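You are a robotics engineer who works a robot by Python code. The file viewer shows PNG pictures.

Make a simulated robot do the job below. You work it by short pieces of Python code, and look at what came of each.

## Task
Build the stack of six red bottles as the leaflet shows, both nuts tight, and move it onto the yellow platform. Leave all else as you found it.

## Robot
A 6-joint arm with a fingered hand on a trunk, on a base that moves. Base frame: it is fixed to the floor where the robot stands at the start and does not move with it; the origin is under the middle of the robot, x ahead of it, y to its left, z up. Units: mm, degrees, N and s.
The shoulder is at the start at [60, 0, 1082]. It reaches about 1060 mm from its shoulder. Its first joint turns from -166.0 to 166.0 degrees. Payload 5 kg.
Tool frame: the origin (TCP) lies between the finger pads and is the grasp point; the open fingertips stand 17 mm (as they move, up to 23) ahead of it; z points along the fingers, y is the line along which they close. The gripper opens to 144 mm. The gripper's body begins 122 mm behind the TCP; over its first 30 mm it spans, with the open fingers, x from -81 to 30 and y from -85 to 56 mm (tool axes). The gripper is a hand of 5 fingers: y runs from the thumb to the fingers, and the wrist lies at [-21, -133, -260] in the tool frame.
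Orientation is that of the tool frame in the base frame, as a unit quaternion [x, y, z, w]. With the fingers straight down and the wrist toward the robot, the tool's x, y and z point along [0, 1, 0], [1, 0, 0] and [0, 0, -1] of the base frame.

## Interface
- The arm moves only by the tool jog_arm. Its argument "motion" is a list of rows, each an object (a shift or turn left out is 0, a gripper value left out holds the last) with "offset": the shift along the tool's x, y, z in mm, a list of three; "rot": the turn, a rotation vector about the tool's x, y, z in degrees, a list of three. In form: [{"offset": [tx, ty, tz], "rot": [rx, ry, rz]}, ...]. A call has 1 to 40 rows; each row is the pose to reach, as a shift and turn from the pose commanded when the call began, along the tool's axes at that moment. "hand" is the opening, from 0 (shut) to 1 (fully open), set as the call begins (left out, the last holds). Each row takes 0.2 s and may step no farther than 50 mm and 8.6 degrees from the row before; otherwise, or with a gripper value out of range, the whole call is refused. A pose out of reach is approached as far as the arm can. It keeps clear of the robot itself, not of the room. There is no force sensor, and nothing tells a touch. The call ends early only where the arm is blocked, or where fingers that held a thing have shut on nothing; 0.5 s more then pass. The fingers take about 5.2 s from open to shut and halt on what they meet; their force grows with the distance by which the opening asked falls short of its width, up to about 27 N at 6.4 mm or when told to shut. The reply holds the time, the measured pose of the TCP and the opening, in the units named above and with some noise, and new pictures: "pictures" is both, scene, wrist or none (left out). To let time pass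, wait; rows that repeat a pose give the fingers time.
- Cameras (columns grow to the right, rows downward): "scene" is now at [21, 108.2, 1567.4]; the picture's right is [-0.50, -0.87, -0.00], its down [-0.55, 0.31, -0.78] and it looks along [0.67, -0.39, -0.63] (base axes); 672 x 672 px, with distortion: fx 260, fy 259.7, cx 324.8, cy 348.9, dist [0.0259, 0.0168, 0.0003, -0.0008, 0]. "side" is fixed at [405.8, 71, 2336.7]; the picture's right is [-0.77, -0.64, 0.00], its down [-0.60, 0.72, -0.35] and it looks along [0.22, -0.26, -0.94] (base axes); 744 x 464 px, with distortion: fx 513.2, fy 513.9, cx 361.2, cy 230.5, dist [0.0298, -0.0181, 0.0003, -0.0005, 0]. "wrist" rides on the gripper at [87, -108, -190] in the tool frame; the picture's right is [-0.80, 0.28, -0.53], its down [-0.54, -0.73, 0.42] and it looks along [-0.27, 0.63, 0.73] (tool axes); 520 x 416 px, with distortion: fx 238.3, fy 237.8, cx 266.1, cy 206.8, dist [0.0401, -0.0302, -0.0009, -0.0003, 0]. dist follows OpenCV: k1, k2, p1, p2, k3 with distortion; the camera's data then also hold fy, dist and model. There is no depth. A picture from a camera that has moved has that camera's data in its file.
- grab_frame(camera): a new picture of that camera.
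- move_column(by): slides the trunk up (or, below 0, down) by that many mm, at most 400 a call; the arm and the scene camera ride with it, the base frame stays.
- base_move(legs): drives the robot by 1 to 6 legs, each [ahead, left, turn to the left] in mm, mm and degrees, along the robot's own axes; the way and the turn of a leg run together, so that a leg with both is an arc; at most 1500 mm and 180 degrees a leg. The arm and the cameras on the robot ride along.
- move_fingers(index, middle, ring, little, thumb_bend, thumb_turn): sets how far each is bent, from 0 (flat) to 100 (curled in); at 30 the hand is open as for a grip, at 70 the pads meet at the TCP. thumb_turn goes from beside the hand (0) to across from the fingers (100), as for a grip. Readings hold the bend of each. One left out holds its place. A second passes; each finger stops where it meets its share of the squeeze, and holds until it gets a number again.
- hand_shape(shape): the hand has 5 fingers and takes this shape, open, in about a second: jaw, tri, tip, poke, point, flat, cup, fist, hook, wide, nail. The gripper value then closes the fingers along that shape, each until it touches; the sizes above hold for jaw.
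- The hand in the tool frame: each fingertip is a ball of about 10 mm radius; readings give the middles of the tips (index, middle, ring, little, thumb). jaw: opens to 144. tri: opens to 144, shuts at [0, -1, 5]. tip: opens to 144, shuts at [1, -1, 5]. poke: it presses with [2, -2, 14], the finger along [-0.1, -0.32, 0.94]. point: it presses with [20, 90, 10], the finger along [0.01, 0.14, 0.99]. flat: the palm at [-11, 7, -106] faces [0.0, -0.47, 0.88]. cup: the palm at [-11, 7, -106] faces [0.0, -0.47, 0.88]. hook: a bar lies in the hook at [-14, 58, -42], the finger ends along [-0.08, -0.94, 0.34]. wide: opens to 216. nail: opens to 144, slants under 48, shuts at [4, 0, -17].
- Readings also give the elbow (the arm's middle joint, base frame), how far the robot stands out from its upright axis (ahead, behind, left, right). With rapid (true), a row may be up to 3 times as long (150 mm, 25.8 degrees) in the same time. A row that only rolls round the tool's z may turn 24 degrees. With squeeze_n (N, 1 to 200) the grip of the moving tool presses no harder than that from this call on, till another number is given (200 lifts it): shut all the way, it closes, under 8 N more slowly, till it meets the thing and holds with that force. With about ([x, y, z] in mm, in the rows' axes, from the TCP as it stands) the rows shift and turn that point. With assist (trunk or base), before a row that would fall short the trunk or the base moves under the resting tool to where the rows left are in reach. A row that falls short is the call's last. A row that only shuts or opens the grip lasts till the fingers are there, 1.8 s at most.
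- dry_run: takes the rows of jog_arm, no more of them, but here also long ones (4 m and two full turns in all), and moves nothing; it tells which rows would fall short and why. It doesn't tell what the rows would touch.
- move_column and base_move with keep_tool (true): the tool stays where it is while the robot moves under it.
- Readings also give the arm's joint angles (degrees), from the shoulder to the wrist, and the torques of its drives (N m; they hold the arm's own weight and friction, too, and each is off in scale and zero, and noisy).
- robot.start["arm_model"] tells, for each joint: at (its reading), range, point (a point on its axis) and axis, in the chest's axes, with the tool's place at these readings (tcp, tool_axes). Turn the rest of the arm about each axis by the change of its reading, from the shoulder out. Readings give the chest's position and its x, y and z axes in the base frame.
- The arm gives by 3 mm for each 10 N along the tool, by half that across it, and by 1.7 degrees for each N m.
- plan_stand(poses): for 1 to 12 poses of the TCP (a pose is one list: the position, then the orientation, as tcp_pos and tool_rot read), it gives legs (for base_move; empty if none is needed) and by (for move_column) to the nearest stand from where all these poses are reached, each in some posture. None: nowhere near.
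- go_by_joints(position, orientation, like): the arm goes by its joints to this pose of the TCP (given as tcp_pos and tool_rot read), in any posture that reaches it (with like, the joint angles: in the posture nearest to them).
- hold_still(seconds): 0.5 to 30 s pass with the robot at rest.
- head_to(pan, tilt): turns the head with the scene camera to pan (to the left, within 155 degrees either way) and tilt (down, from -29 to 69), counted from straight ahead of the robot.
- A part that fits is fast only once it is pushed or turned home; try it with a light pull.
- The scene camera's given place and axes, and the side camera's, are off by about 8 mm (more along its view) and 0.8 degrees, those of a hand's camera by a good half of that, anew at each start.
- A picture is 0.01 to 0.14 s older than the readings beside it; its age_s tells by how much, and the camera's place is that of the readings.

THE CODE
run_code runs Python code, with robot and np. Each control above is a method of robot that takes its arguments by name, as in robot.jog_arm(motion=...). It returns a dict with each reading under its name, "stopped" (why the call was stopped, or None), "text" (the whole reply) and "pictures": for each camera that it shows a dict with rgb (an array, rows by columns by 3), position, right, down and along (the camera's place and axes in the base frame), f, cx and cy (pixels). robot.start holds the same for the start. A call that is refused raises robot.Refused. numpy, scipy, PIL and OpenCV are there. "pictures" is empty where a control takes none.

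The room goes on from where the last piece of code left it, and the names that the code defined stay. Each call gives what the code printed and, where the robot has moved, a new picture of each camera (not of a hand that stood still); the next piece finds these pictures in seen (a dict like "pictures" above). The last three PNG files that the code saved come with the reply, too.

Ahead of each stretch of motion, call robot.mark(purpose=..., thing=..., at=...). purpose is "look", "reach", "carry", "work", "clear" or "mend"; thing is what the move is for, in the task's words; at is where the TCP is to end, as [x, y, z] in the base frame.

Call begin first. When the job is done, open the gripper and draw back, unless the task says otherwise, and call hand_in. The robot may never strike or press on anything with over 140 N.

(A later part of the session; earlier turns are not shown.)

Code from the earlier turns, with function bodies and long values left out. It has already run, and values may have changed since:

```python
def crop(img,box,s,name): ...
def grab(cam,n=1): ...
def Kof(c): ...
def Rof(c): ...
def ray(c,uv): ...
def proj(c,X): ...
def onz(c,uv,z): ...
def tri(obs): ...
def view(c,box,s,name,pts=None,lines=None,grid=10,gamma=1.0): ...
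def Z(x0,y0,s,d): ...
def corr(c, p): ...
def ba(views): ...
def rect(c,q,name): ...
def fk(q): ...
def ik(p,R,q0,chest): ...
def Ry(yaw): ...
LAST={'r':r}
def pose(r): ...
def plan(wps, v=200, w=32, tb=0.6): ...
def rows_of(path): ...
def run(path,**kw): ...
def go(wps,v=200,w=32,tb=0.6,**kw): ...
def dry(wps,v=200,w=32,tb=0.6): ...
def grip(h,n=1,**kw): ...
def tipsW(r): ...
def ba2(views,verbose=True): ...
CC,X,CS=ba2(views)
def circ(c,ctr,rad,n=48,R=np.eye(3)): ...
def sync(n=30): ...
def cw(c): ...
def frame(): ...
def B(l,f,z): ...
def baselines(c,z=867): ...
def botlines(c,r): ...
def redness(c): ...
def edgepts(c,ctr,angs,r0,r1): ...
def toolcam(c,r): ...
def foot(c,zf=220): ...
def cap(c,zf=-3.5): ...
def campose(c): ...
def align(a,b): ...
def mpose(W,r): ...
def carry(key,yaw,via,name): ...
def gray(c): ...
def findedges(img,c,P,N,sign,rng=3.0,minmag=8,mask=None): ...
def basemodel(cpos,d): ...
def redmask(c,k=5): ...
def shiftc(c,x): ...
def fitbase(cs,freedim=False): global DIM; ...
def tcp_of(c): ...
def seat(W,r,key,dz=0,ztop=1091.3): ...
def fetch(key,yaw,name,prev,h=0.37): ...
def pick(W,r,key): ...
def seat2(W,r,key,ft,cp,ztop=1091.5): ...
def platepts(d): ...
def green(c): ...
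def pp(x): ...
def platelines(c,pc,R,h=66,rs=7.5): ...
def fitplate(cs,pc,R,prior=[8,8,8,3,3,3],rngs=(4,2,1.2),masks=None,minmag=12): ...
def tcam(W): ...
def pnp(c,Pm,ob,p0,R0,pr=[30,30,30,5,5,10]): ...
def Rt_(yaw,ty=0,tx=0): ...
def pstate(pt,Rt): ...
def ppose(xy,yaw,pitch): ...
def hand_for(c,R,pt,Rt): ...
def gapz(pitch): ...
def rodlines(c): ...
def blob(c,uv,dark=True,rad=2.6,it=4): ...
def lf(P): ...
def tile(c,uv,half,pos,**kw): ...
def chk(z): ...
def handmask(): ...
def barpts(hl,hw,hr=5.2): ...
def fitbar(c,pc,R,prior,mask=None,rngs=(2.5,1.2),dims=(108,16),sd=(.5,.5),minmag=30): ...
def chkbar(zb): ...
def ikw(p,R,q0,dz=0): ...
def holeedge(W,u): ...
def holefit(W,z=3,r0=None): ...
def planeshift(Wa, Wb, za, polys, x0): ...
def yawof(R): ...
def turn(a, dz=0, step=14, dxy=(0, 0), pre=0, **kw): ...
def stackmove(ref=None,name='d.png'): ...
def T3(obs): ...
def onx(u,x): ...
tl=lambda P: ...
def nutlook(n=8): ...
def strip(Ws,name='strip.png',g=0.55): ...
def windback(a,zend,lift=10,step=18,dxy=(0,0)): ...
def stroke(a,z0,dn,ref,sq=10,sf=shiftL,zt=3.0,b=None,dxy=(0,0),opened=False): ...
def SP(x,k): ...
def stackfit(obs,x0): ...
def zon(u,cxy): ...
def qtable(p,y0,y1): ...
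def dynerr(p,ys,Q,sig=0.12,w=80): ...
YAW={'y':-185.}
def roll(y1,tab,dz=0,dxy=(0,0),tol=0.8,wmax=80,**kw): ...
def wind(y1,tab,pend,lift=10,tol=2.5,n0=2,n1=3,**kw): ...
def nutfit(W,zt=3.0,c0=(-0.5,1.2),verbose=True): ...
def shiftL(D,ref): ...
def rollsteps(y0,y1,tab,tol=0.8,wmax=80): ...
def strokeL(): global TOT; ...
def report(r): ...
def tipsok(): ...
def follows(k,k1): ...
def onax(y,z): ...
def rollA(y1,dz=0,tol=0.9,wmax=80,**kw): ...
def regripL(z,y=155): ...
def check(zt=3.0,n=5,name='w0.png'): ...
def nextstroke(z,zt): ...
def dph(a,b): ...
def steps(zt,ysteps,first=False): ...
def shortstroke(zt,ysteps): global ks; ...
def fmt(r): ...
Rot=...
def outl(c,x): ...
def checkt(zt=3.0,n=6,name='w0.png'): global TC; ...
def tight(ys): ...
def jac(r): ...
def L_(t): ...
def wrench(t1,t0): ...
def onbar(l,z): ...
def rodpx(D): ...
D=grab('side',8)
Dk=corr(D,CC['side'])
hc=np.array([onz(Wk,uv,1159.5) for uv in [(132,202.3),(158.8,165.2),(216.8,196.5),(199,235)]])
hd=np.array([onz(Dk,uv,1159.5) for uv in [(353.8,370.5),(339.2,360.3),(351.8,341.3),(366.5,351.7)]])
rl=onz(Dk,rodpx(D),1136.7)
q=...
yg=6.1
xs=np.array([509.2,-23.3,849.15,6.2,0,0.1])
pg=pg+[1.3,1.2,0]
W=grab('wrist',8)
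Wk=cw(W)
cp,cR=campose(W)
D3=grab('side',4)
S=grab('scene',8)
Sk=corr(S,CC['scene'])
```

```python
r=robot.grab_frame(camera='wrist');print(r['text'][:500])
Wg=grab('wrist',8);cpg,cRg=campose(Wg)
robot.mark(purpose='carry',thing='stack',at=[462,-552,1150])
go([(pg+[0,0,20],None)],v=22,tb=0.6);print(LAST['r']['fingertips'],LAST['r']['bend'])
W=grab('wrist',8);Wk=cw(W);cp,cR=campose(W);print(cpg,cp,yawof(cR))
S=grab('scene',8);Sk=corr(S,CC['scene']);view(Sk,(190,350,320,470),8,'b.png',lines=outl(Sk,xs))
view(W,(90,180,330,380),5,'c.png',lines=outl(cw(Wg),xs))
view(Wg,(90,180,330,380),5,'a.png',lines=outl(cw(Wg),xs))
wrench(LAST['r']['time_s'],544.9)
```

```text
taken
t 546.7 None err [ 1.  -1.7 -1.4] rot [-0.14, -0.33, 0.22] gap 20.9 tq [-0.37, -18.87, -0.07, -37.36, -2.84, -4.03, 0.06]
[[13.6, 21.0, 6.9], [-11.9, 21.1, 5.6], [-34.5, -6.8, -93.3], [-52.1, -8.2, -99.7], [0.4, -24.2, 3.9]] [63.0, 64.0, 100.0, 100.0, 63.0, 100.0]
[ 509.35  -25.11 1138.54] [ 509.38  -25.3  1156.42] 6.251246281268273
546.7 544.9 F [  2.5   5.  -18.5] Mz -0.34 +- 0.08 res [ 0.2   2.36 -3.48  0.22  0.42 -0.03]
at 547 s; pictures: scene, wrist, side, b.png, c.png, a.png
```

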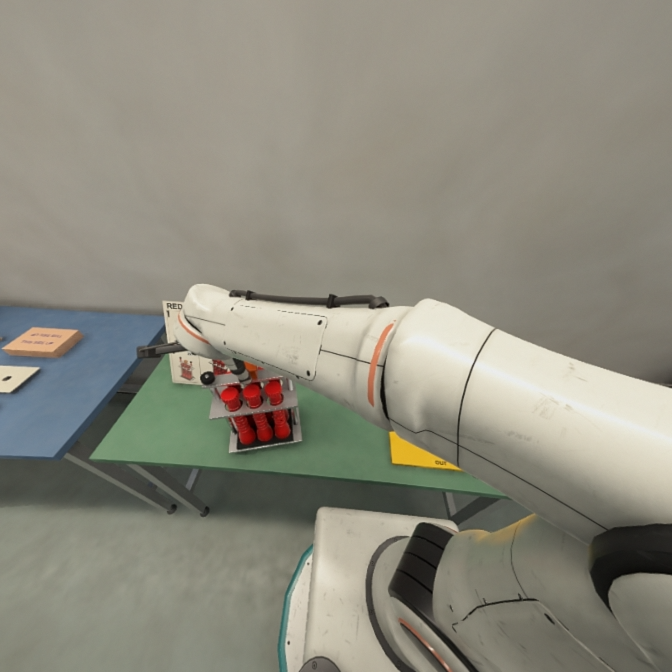

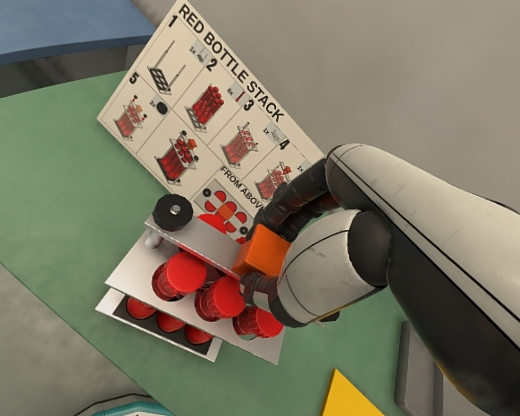

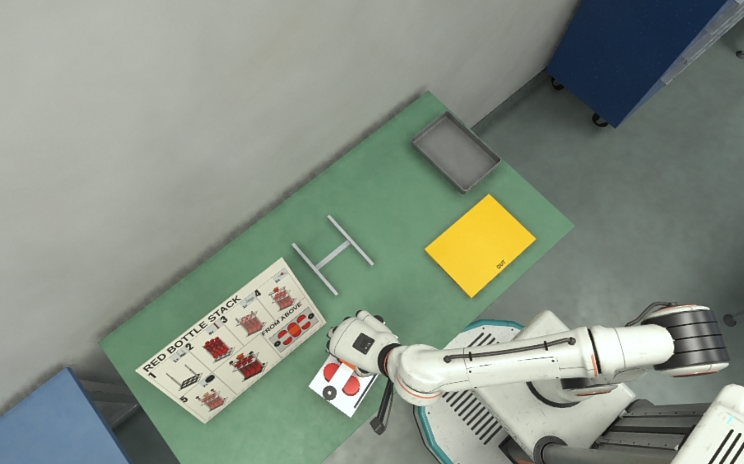

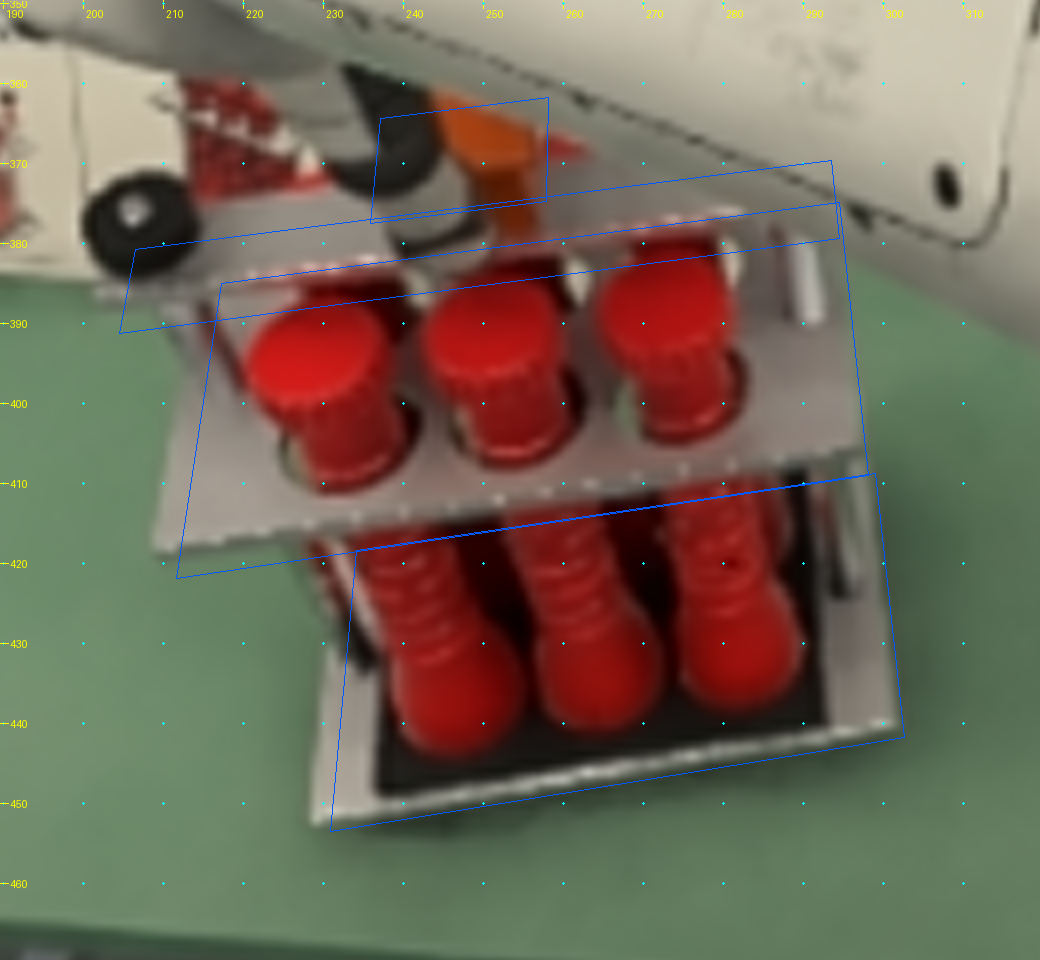

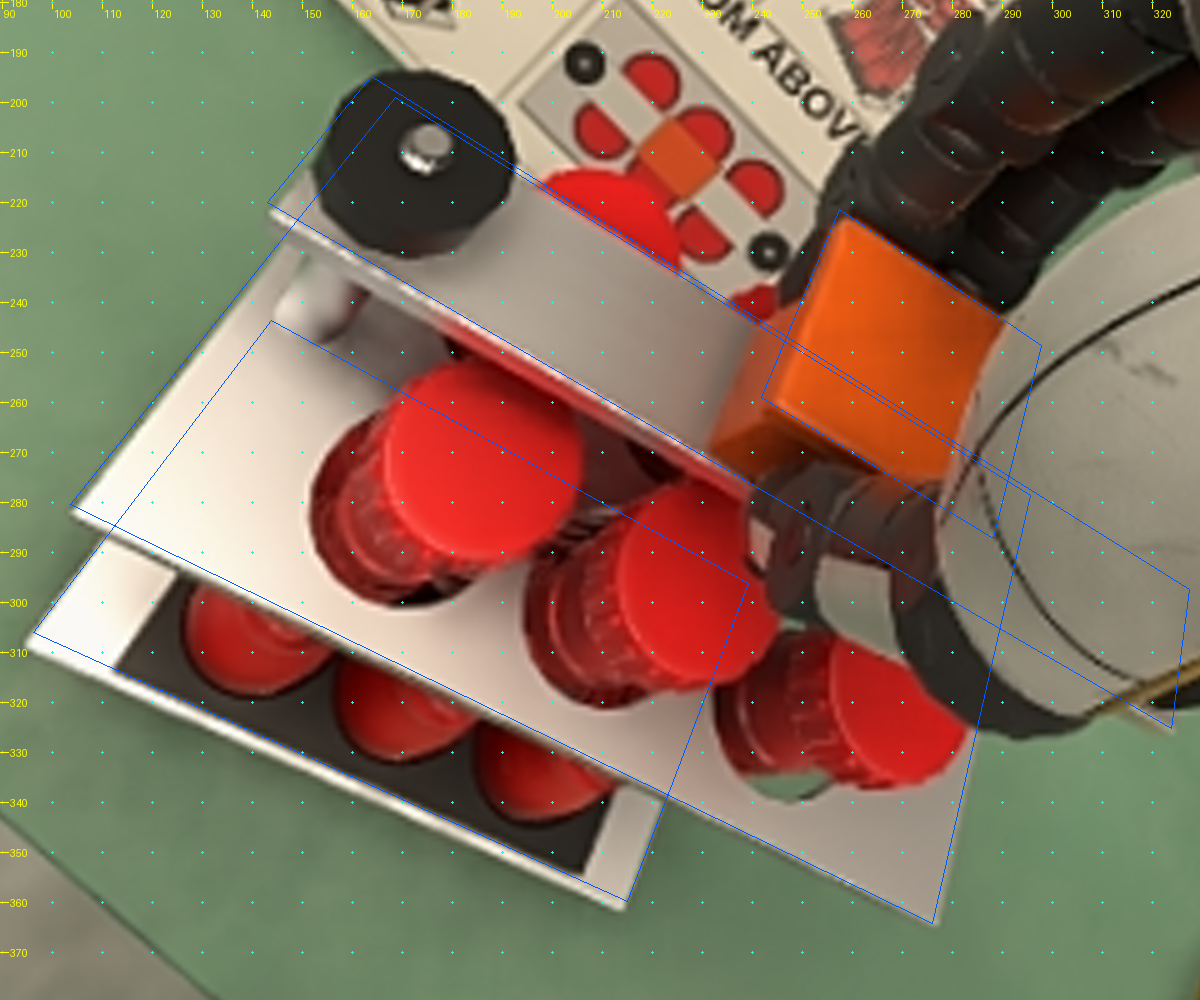

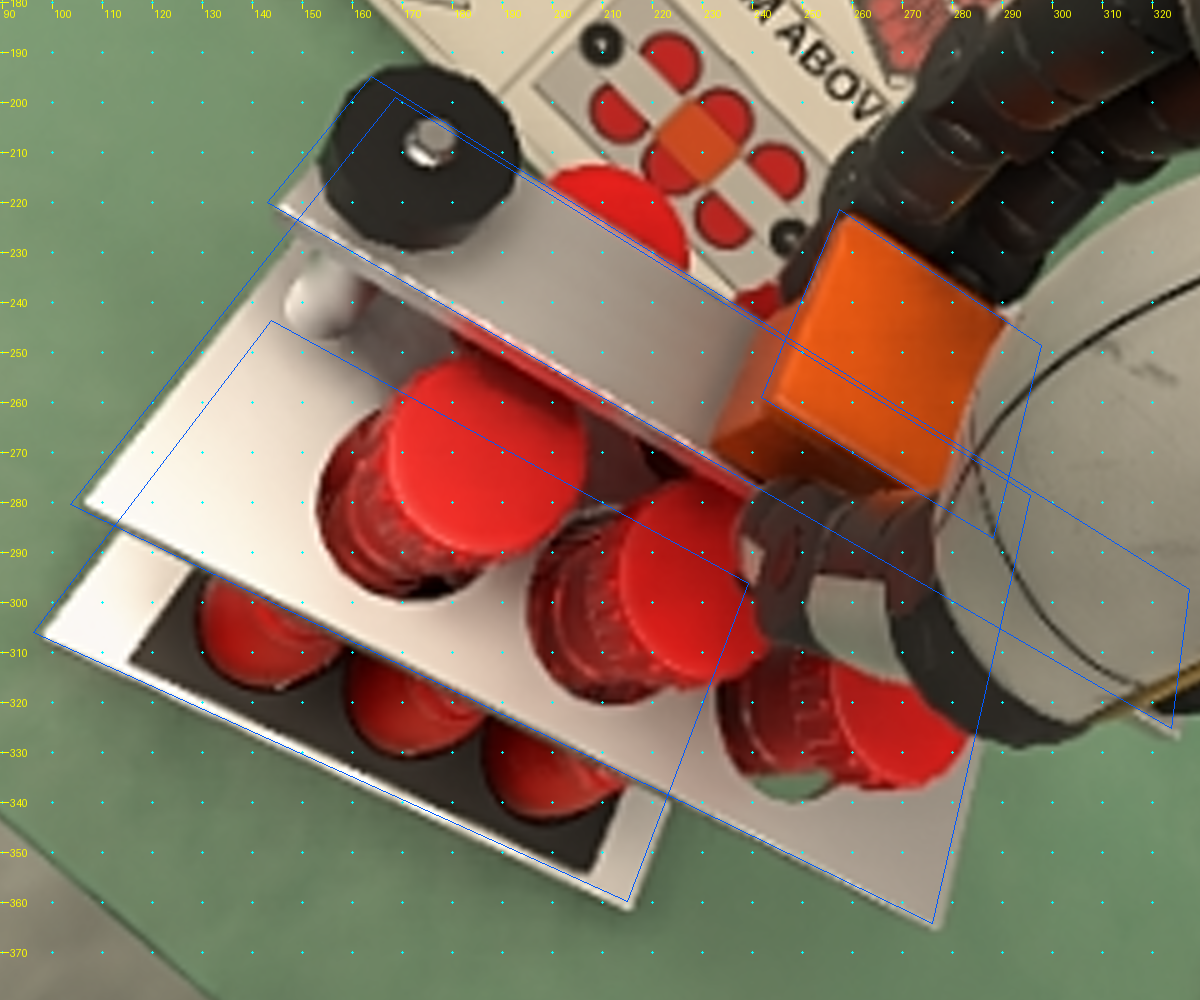

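```python
Wl=W
yp=-8.8;pp_=np.array([463.0,-553.5,1161])
wps=[((505,-65,1179),Ry(5)),(np.r_[pp_[:2],1179],Ry(yp)),(pp_,Ry(yp),35)]
pa=plan(wps,v=125,w=15,tb=1.0);d=robot.dry_run(motion=rows_of(pa))['text'];print(len(pa),d)
if d.startswith('every row'):
    run(pa);print(LAST['r']['fingertips'])
    W=grab('wrist',8);Wk=cw(W);cp,cR=campose(W);print(cp,yawof(cR))
    PL=np.array([(581,-427,860),(541,-705,860),(343,-676,860),(384,-399,860),(581,-427,860)])
    xp=np.array([462,-552,869,-8.2,0,0])
    S=grab('scene',8);Sk=corr(S,CC['scene']);view(Sk,(375,360,505,480),8,'b.png',lines=outl(Sk,xp)+[proj(Sk,PL)])
    D=grab('side',8);Dk=corr(D,CC['side']);view(Dk,(410,170,570,310),7,'a.png',lines=outl(Dk,xp))
    view(W,(60,180,330,416),4,'c.png',lines=outl(cw(Wg),xs)+[proj(Wk,PL)])
```

```text
30 would fall short: row 24, 25, 26, 27, 28, 29, 30 (row 24: the arm would meet the robot's body; short by 21.0 mm and 1.0 degrees; another posture of the arm reaches the last pose; with assist the robot looks for a place from which the rows are in reach)
fingertips at the last pose, as now bent (base frame): [[488.0, -545.0, 1153.0], [484.0, -570.0, 1153.0], [452.0, -589.0, 1252.0], [449.0, -605.0, 1259.0], [441.0, -551.0, 1155.0]]
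at 547 s; pictures: scene, wrist, side
```

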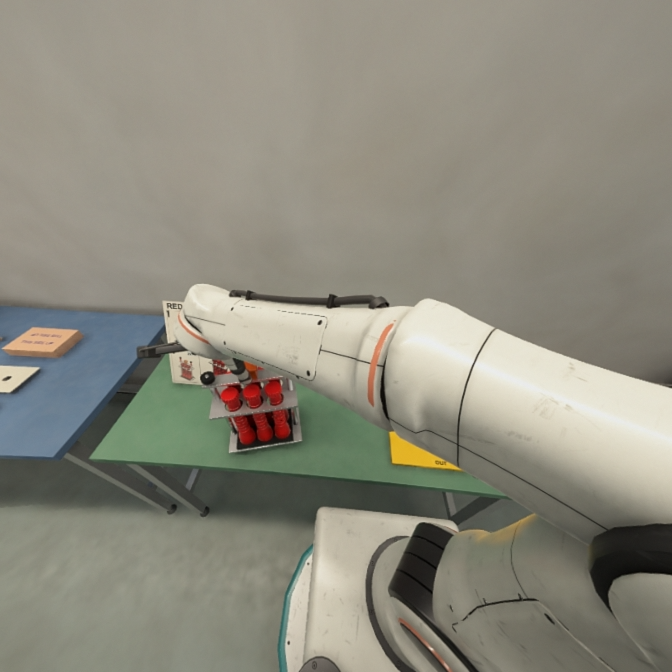

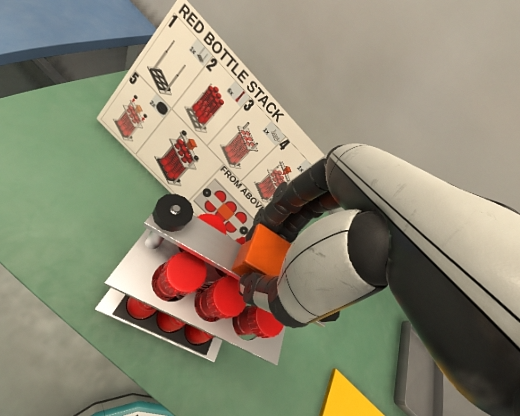

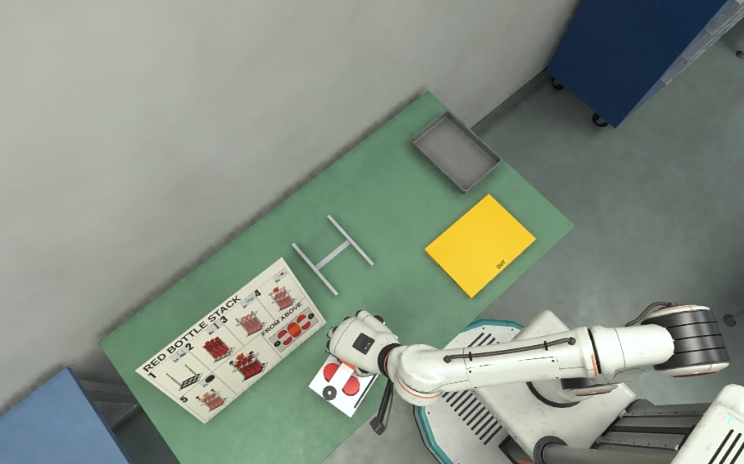

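```python
ef=np.array([np.cos(np.radians(-8.2)),np.sin(np.radians(-8.2)),0]);el=np.array([-ef[1],ef[0],0])
q0=np.array(LAST['r']['joint angles'])
for i in (21,22,23,24):
    print(i+1,pa[i][0],ikw(pa[i][0],pa[i][1],np.array([27.7,-28.3,0,133.5,11.2,51.5,-55.6]),90)[0])
for df,dl,dy in [(0,0,0),(10,0,0),(15,10,0),(20,10,0),(20,0,0),(20,15,0),(25,15,0),(15,10,-4),(40,0,0),(60,0,0),(0,60,0),(0,100,0)]:
    e=pp_+df*ef+dl*el
    w_=[((505,-65,1179),Ry(5)),(np.r_[e[:2],1179],Ry(yp+dy)),(np.r_[e[:2],1148],Ry(yp+dy),35),(np.r_[e[:2],1230],Ry(yp+dy),100)]
    p_=plan(w_,v=125,w=15,tb=1.0);print(df,dl,dy,len(p_),robot.dry_run(motion=rows_of(p_))['text'].split('\n')[0][:170])
print(robot.plan_stand(poses=[list(pp_)+list(Rot.from_matrix(Ry(yp)).as_quat())])['text'])
```

```text
22 [ 468.72 -486.98 1179.  ] [ 25.24 -29.56   0.   133.31   8.79  51.81 -51.6 ]
23 [ 466.8  -509.29 1178.5 ] [ 29.06 -27.61   0.   132.08  10.96  52.51 -56.24]
24 [ 465.27 -527.08 1176.72] [ 31.89 -25.89   0.   131.14  12.62  52.84 -59.68]
25 [ 464.13 -540.31 1173.7 ] [ 33.88 -24.48   0.   130.56  13.93  52.81 -62.15]
0 0 0 35 would fall short: row 23, 24, 25, 26, 27, 28, 29, 30, 31, 32, 33, 34, 35 (row 23: the arm would meet the robot's body; short by 17.0 mm and 0.0 degrees; the last pose is 
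10 0 0 36 every row is in reach
15 10 0 35 every row is in reach
20 10 0 35 every row is in reach
20 0 0 36 every row is in reach
20 15 0 35 every row is in reach
25 15 0 35 every row is in reach
15 10 -4 35 every row is in reach
40 0 0 36 every row is in reach
60 0 0 36 every row is in reach
0 60 0 33 every row is in reach
0 100 0 31 every row is in reach
legs: []
by: 0.0
at 547 s; pictures: scene, wrist, side
```

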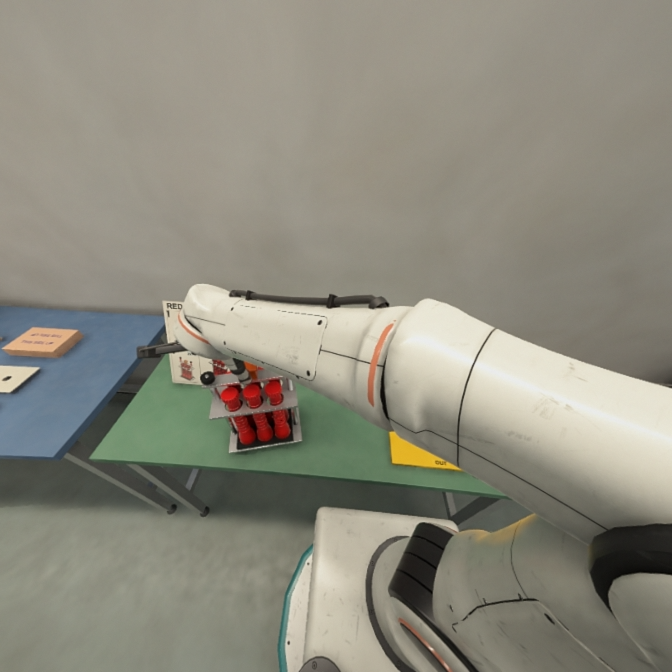

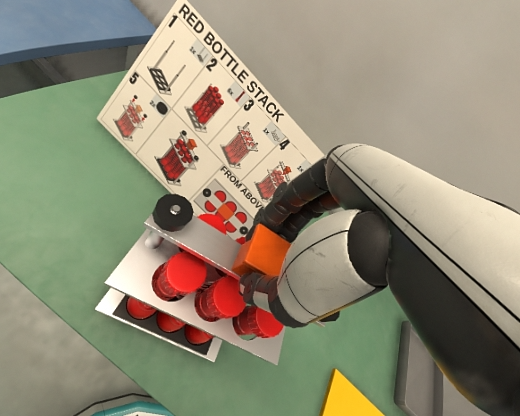

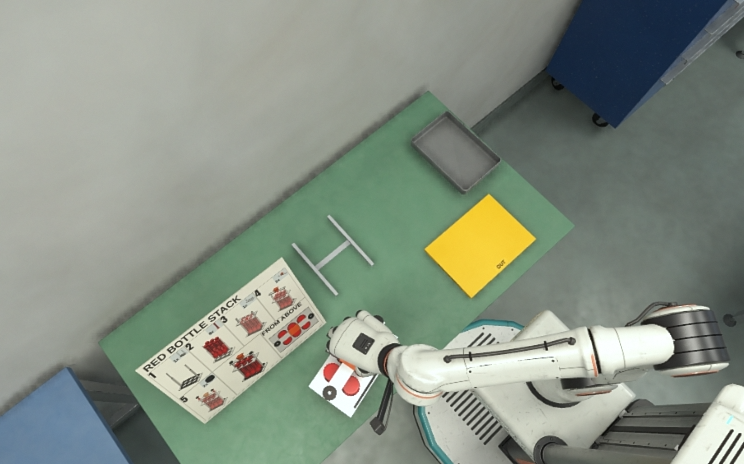

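```python
pe=pp_+15*ef
wps=[((509,-65,1179),Ry(5)),((503,-440,1179),Ry(-6)),(np.r_[pe[:2],1179],Ry(yp)),(pe,Ry(yp),35)]
pa=plan(wps,v=125,w=15,tb=1.0);d=robot.dry_run(motion=rows_of(pa))['text'];print(pe,len(pa),d)
if d.startswith('every row'):
    robot.mark(purpose='carry',thing='stack',at=[round(pe[0],1),round(pe[1],1),1149])
    run(pa);print(LAST['r']['fingertips'])
    W=grab('wrist',8);Wk=cw(W);cp,cR=campose(W);print(cp,yawof(cR))
    PL=np.array([(581,-427,860),(541,-705,860),(343,-676,860),(384,-399,860),(581,-427,860)])
    xp=np.array([477,-554,869,-8.2,0,0])
    S=grab('scene',8);Sk=corr(S,CC['scene']);view(Sk,(375,360,505,480),8,'b.png',lines=outl(Sk,xp)+[proj(Sk,PL)])
    D=grab('side',8);Dk=corr(D,CC['side']);view(Dk,(410,170,570,310),7,'a.png',lines=outl(Dk,xp))
    view(W,(60,180,330,416),4,'c.png',lines=outl(cw(Wg),xs)+[proj(Wk,PL)])
```

```text
[ 477.85 -555.64 1161.  ] 30 every row is in reach
fingertips at the last pose, as now bent (base frame): [[503.0, -547.0, 1153.0], [499.0, -572.0, 1153.0], [467.0, -591.0, 1252.0], [464.0, -607.0, 1259.0], [456.0, -553.0, 1155.0]]
t 554.2 None err [ 1.   0.  -1.6] rot [-0.17, -0.15, 0.04] gap 20.3 tq [-0.51, -13.97, -0.5, -36.35, 2.79, -2.14, 0.15]
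[[13.5, 20.0, 6.1], [-11.9, 21.1, 5.6], [-34.5, -6.8, -93.3], [-52.1, -8.2, -99.7], [0.4, -24.2, 3.9]]
[ 479.96 -556.64 1159.33] -8.655385480338246
at 554 s; pictures: scene, wrist, side, b.png, a.png, c.png
```

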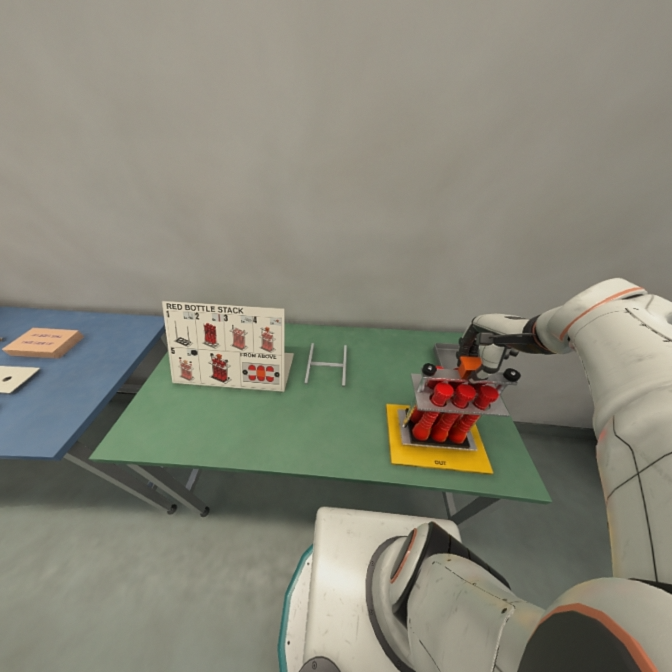

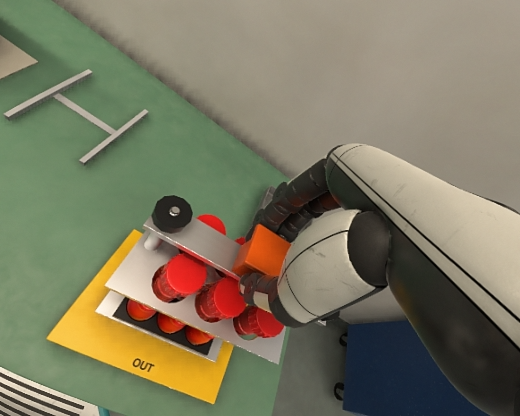

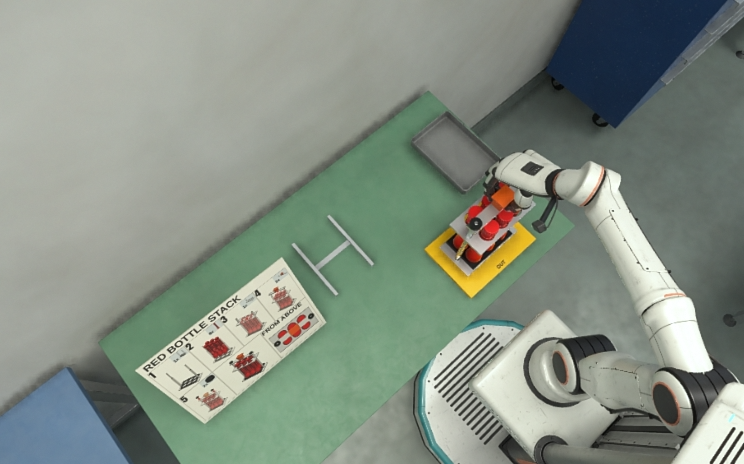

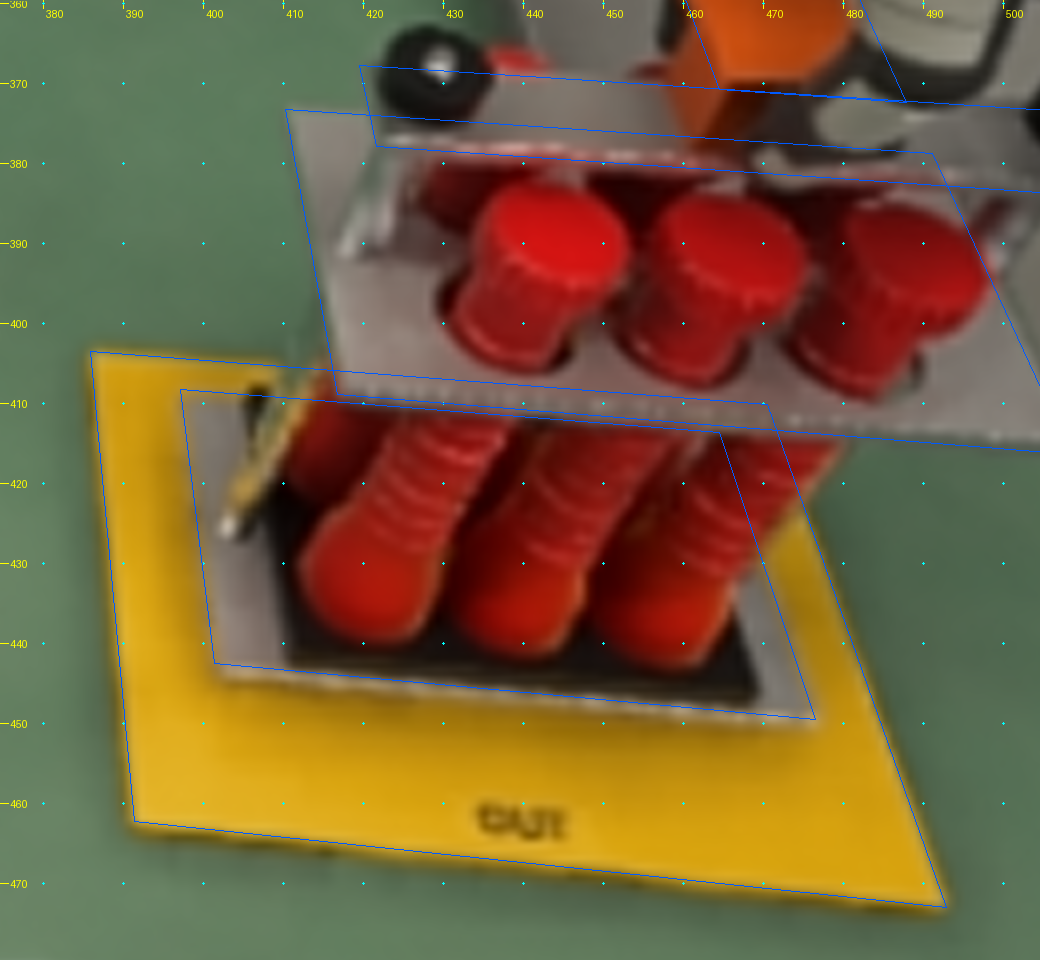

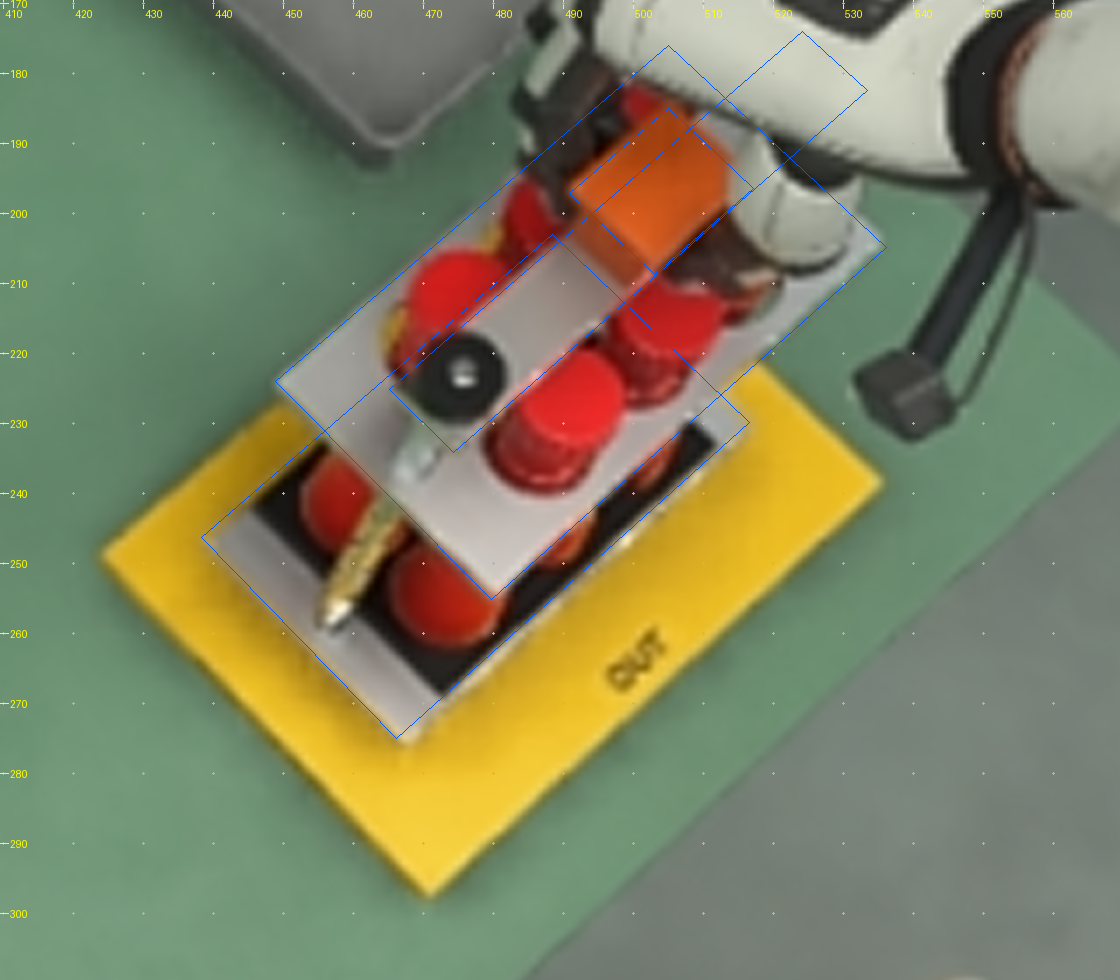

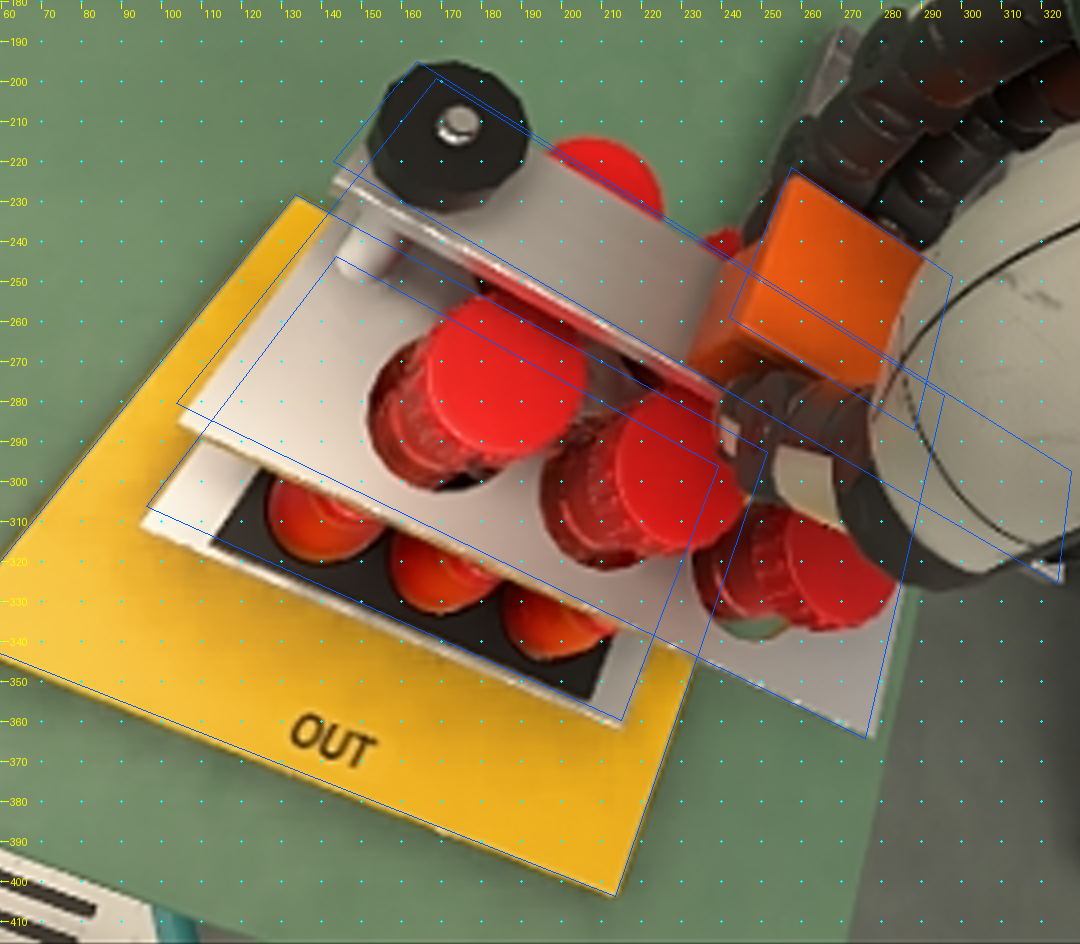

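```python
t0=LAST['r']['time_s']
go([(np.r_[pe[:2],1148.8],None)],v=14,tb=0.5);print(LAST['r']['fingertips'])
wrench(LAST['r']['time_s'],t0)
W=grab('wrist',8);Wk=cw(W);cp,cR=campose(W);print(cp,yawof(cR))
xp=np.array([476,-554.5,860,-7.6,0,0])
S=grab('scene',8);Sk=corr(S,CC['scene']);view(Sk,(380,350,530,480),7,'b.png',lines=outl(Sk,xp))
D=grab('side',8);Dk=corr(D,CC['side']);view(Dk,(410,170,570,310),7,'a.png',lines=outl(Dk,xp))
view(W,(60,180,330,416),4,'c.png',lines=outl(cw(Wg),xs))
```

```text
t 555.7 None err [ 0.9 -0.1  2.9] rot [-0.1, -0.24, 0.13] gap 20.5 tq [1.25, -10.13, -0.23, -30.48, 1.67, -3.1, -0.12]
[[13.5, 20.0, 6.1], [-11.9, 21.1, 5.6], [-34.5, -6.8, -93.3], [-52.1, -8.2, -99.7], [0.4, -24.2, 3.9]]
555.7 554.2 F [-4.1  1.8 11.9] Mz 0.09 +- 0.09 res [ 0.32 -1.01  1.32  0.25 -0.13 -0.01]
[ 478.74 -555.45 1151.11] -8.578896066643303
at 556 s; pictures: scene, wrist, side, b.png, a.png, c.png
```

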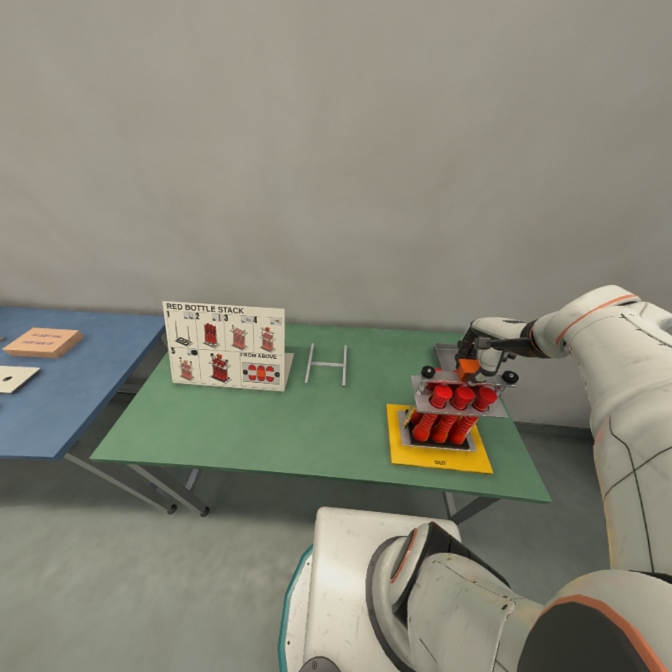

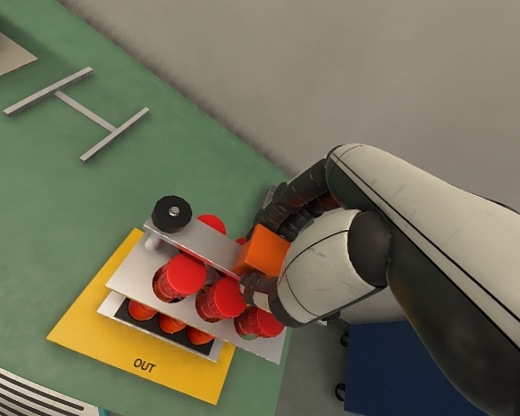

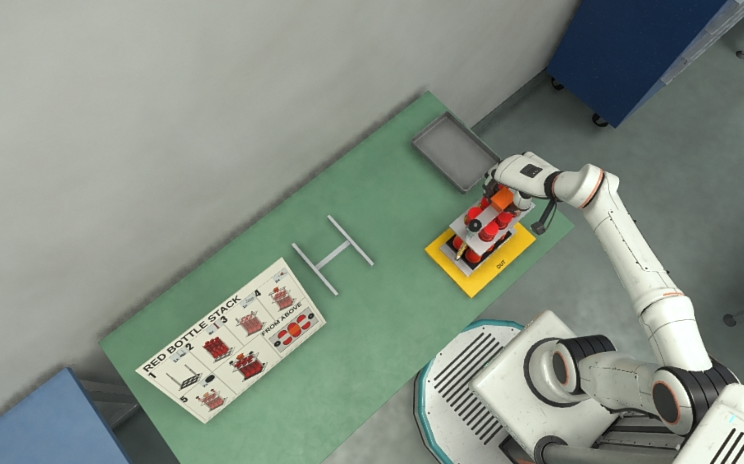

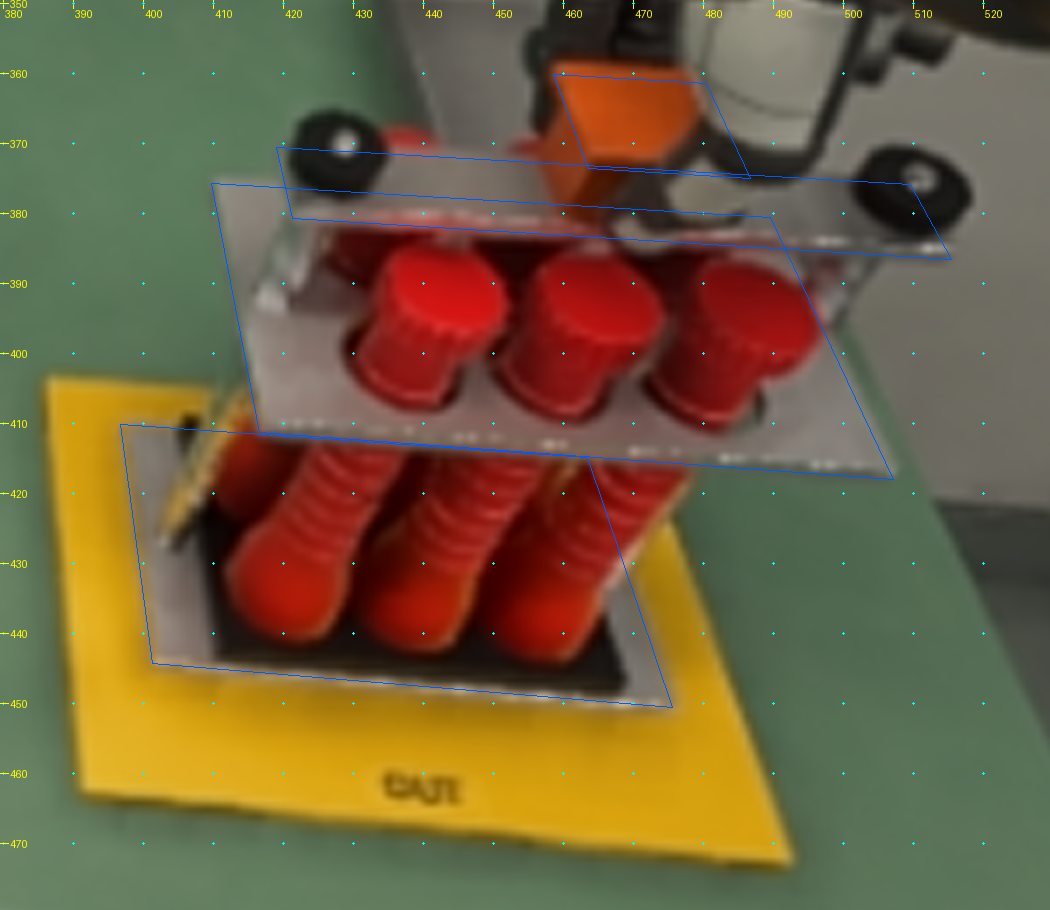

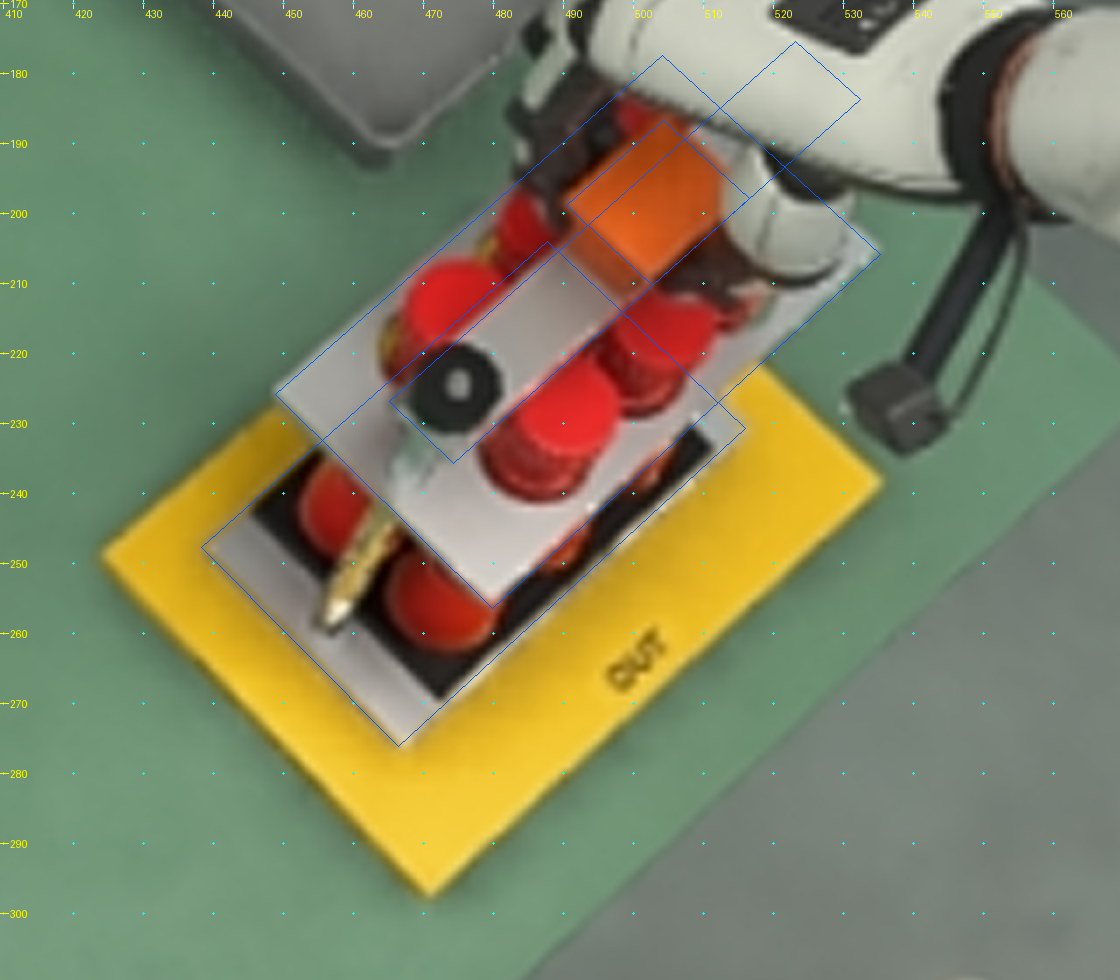

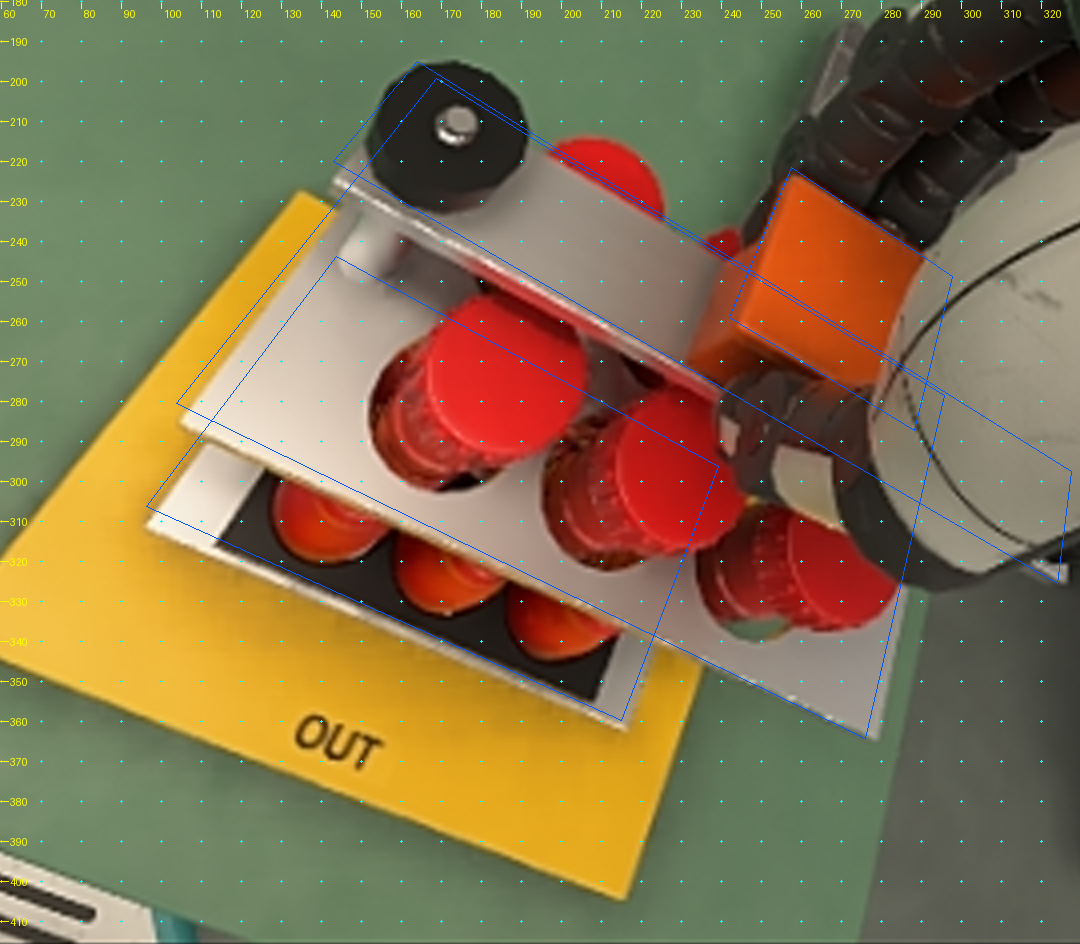

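```python
wr=[(np.r_[pe[:2],1230],None,90),(np.r_[(pe+10*ef+20*el)[:2],1340],None,160)]
d=robot.dry_run(motion=rows_of(plan(wr)))['text'];print(d)
robot.mark(purpose='clear',thing='stack',at=wr[-1][0].round(1).tolist())
grip(0.46,1);print(LAST['r']['fingertips'])
if d.startswith('every row') and LAST['r']['finger_gap']>58:
    go(wr,hand=0.7)
W=grab('wrist',8);Wk=cw(W)
S=grab('scene',8);Sk=corr(S,CC['scene']);view(Sk,(380,340,530,480),7,'b.png',lines=outl(Sk,xp)[:1])
D=grab('side',8);Dk=corr(D,CC['side']);view(Dk,(410,160,570,310),7,'a.png',lines=outl(Dk,xp)[:1])
view(W,(60,220,330,416),4,'c.png')
```

```text
every row is in reach
fingertips at the last pose, as now bent (base frame): [[514.0, -529.0, 1332.0], [511.0, -554.0, 1332.0], [479.0, -573.0, 1431.0], [476.0, -589.0, 1438.0], [468.0, -535.0, 1334.0]]
t 557.7 None err [ 0.9 -2.2 -1.2] rot [-0.09, -0.07, 0.13] gap 66.6 tq [-0.21, -8.3, -0.28, -23.32, 1.16, -1.09, -0.12]
[[12.3, 42.7, 6.5], [-12.0, 43.3, 5.2], [-34.9, -9.6, -79.0], [-52.5, -11.3, -88.4], [-0.2, -45.2, 4.1]]
t 561.2 None err [ 1.7 -2.  -1.8] rot [-0.09, -0.07, 0.13] gap 97.7 tq [-0.12, -7.68, -0.18, -23.4, 1.24, -1.55, -0.13]
at 561 s; pictures: scene, wrist, side, b.png, a.png, c.png
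```

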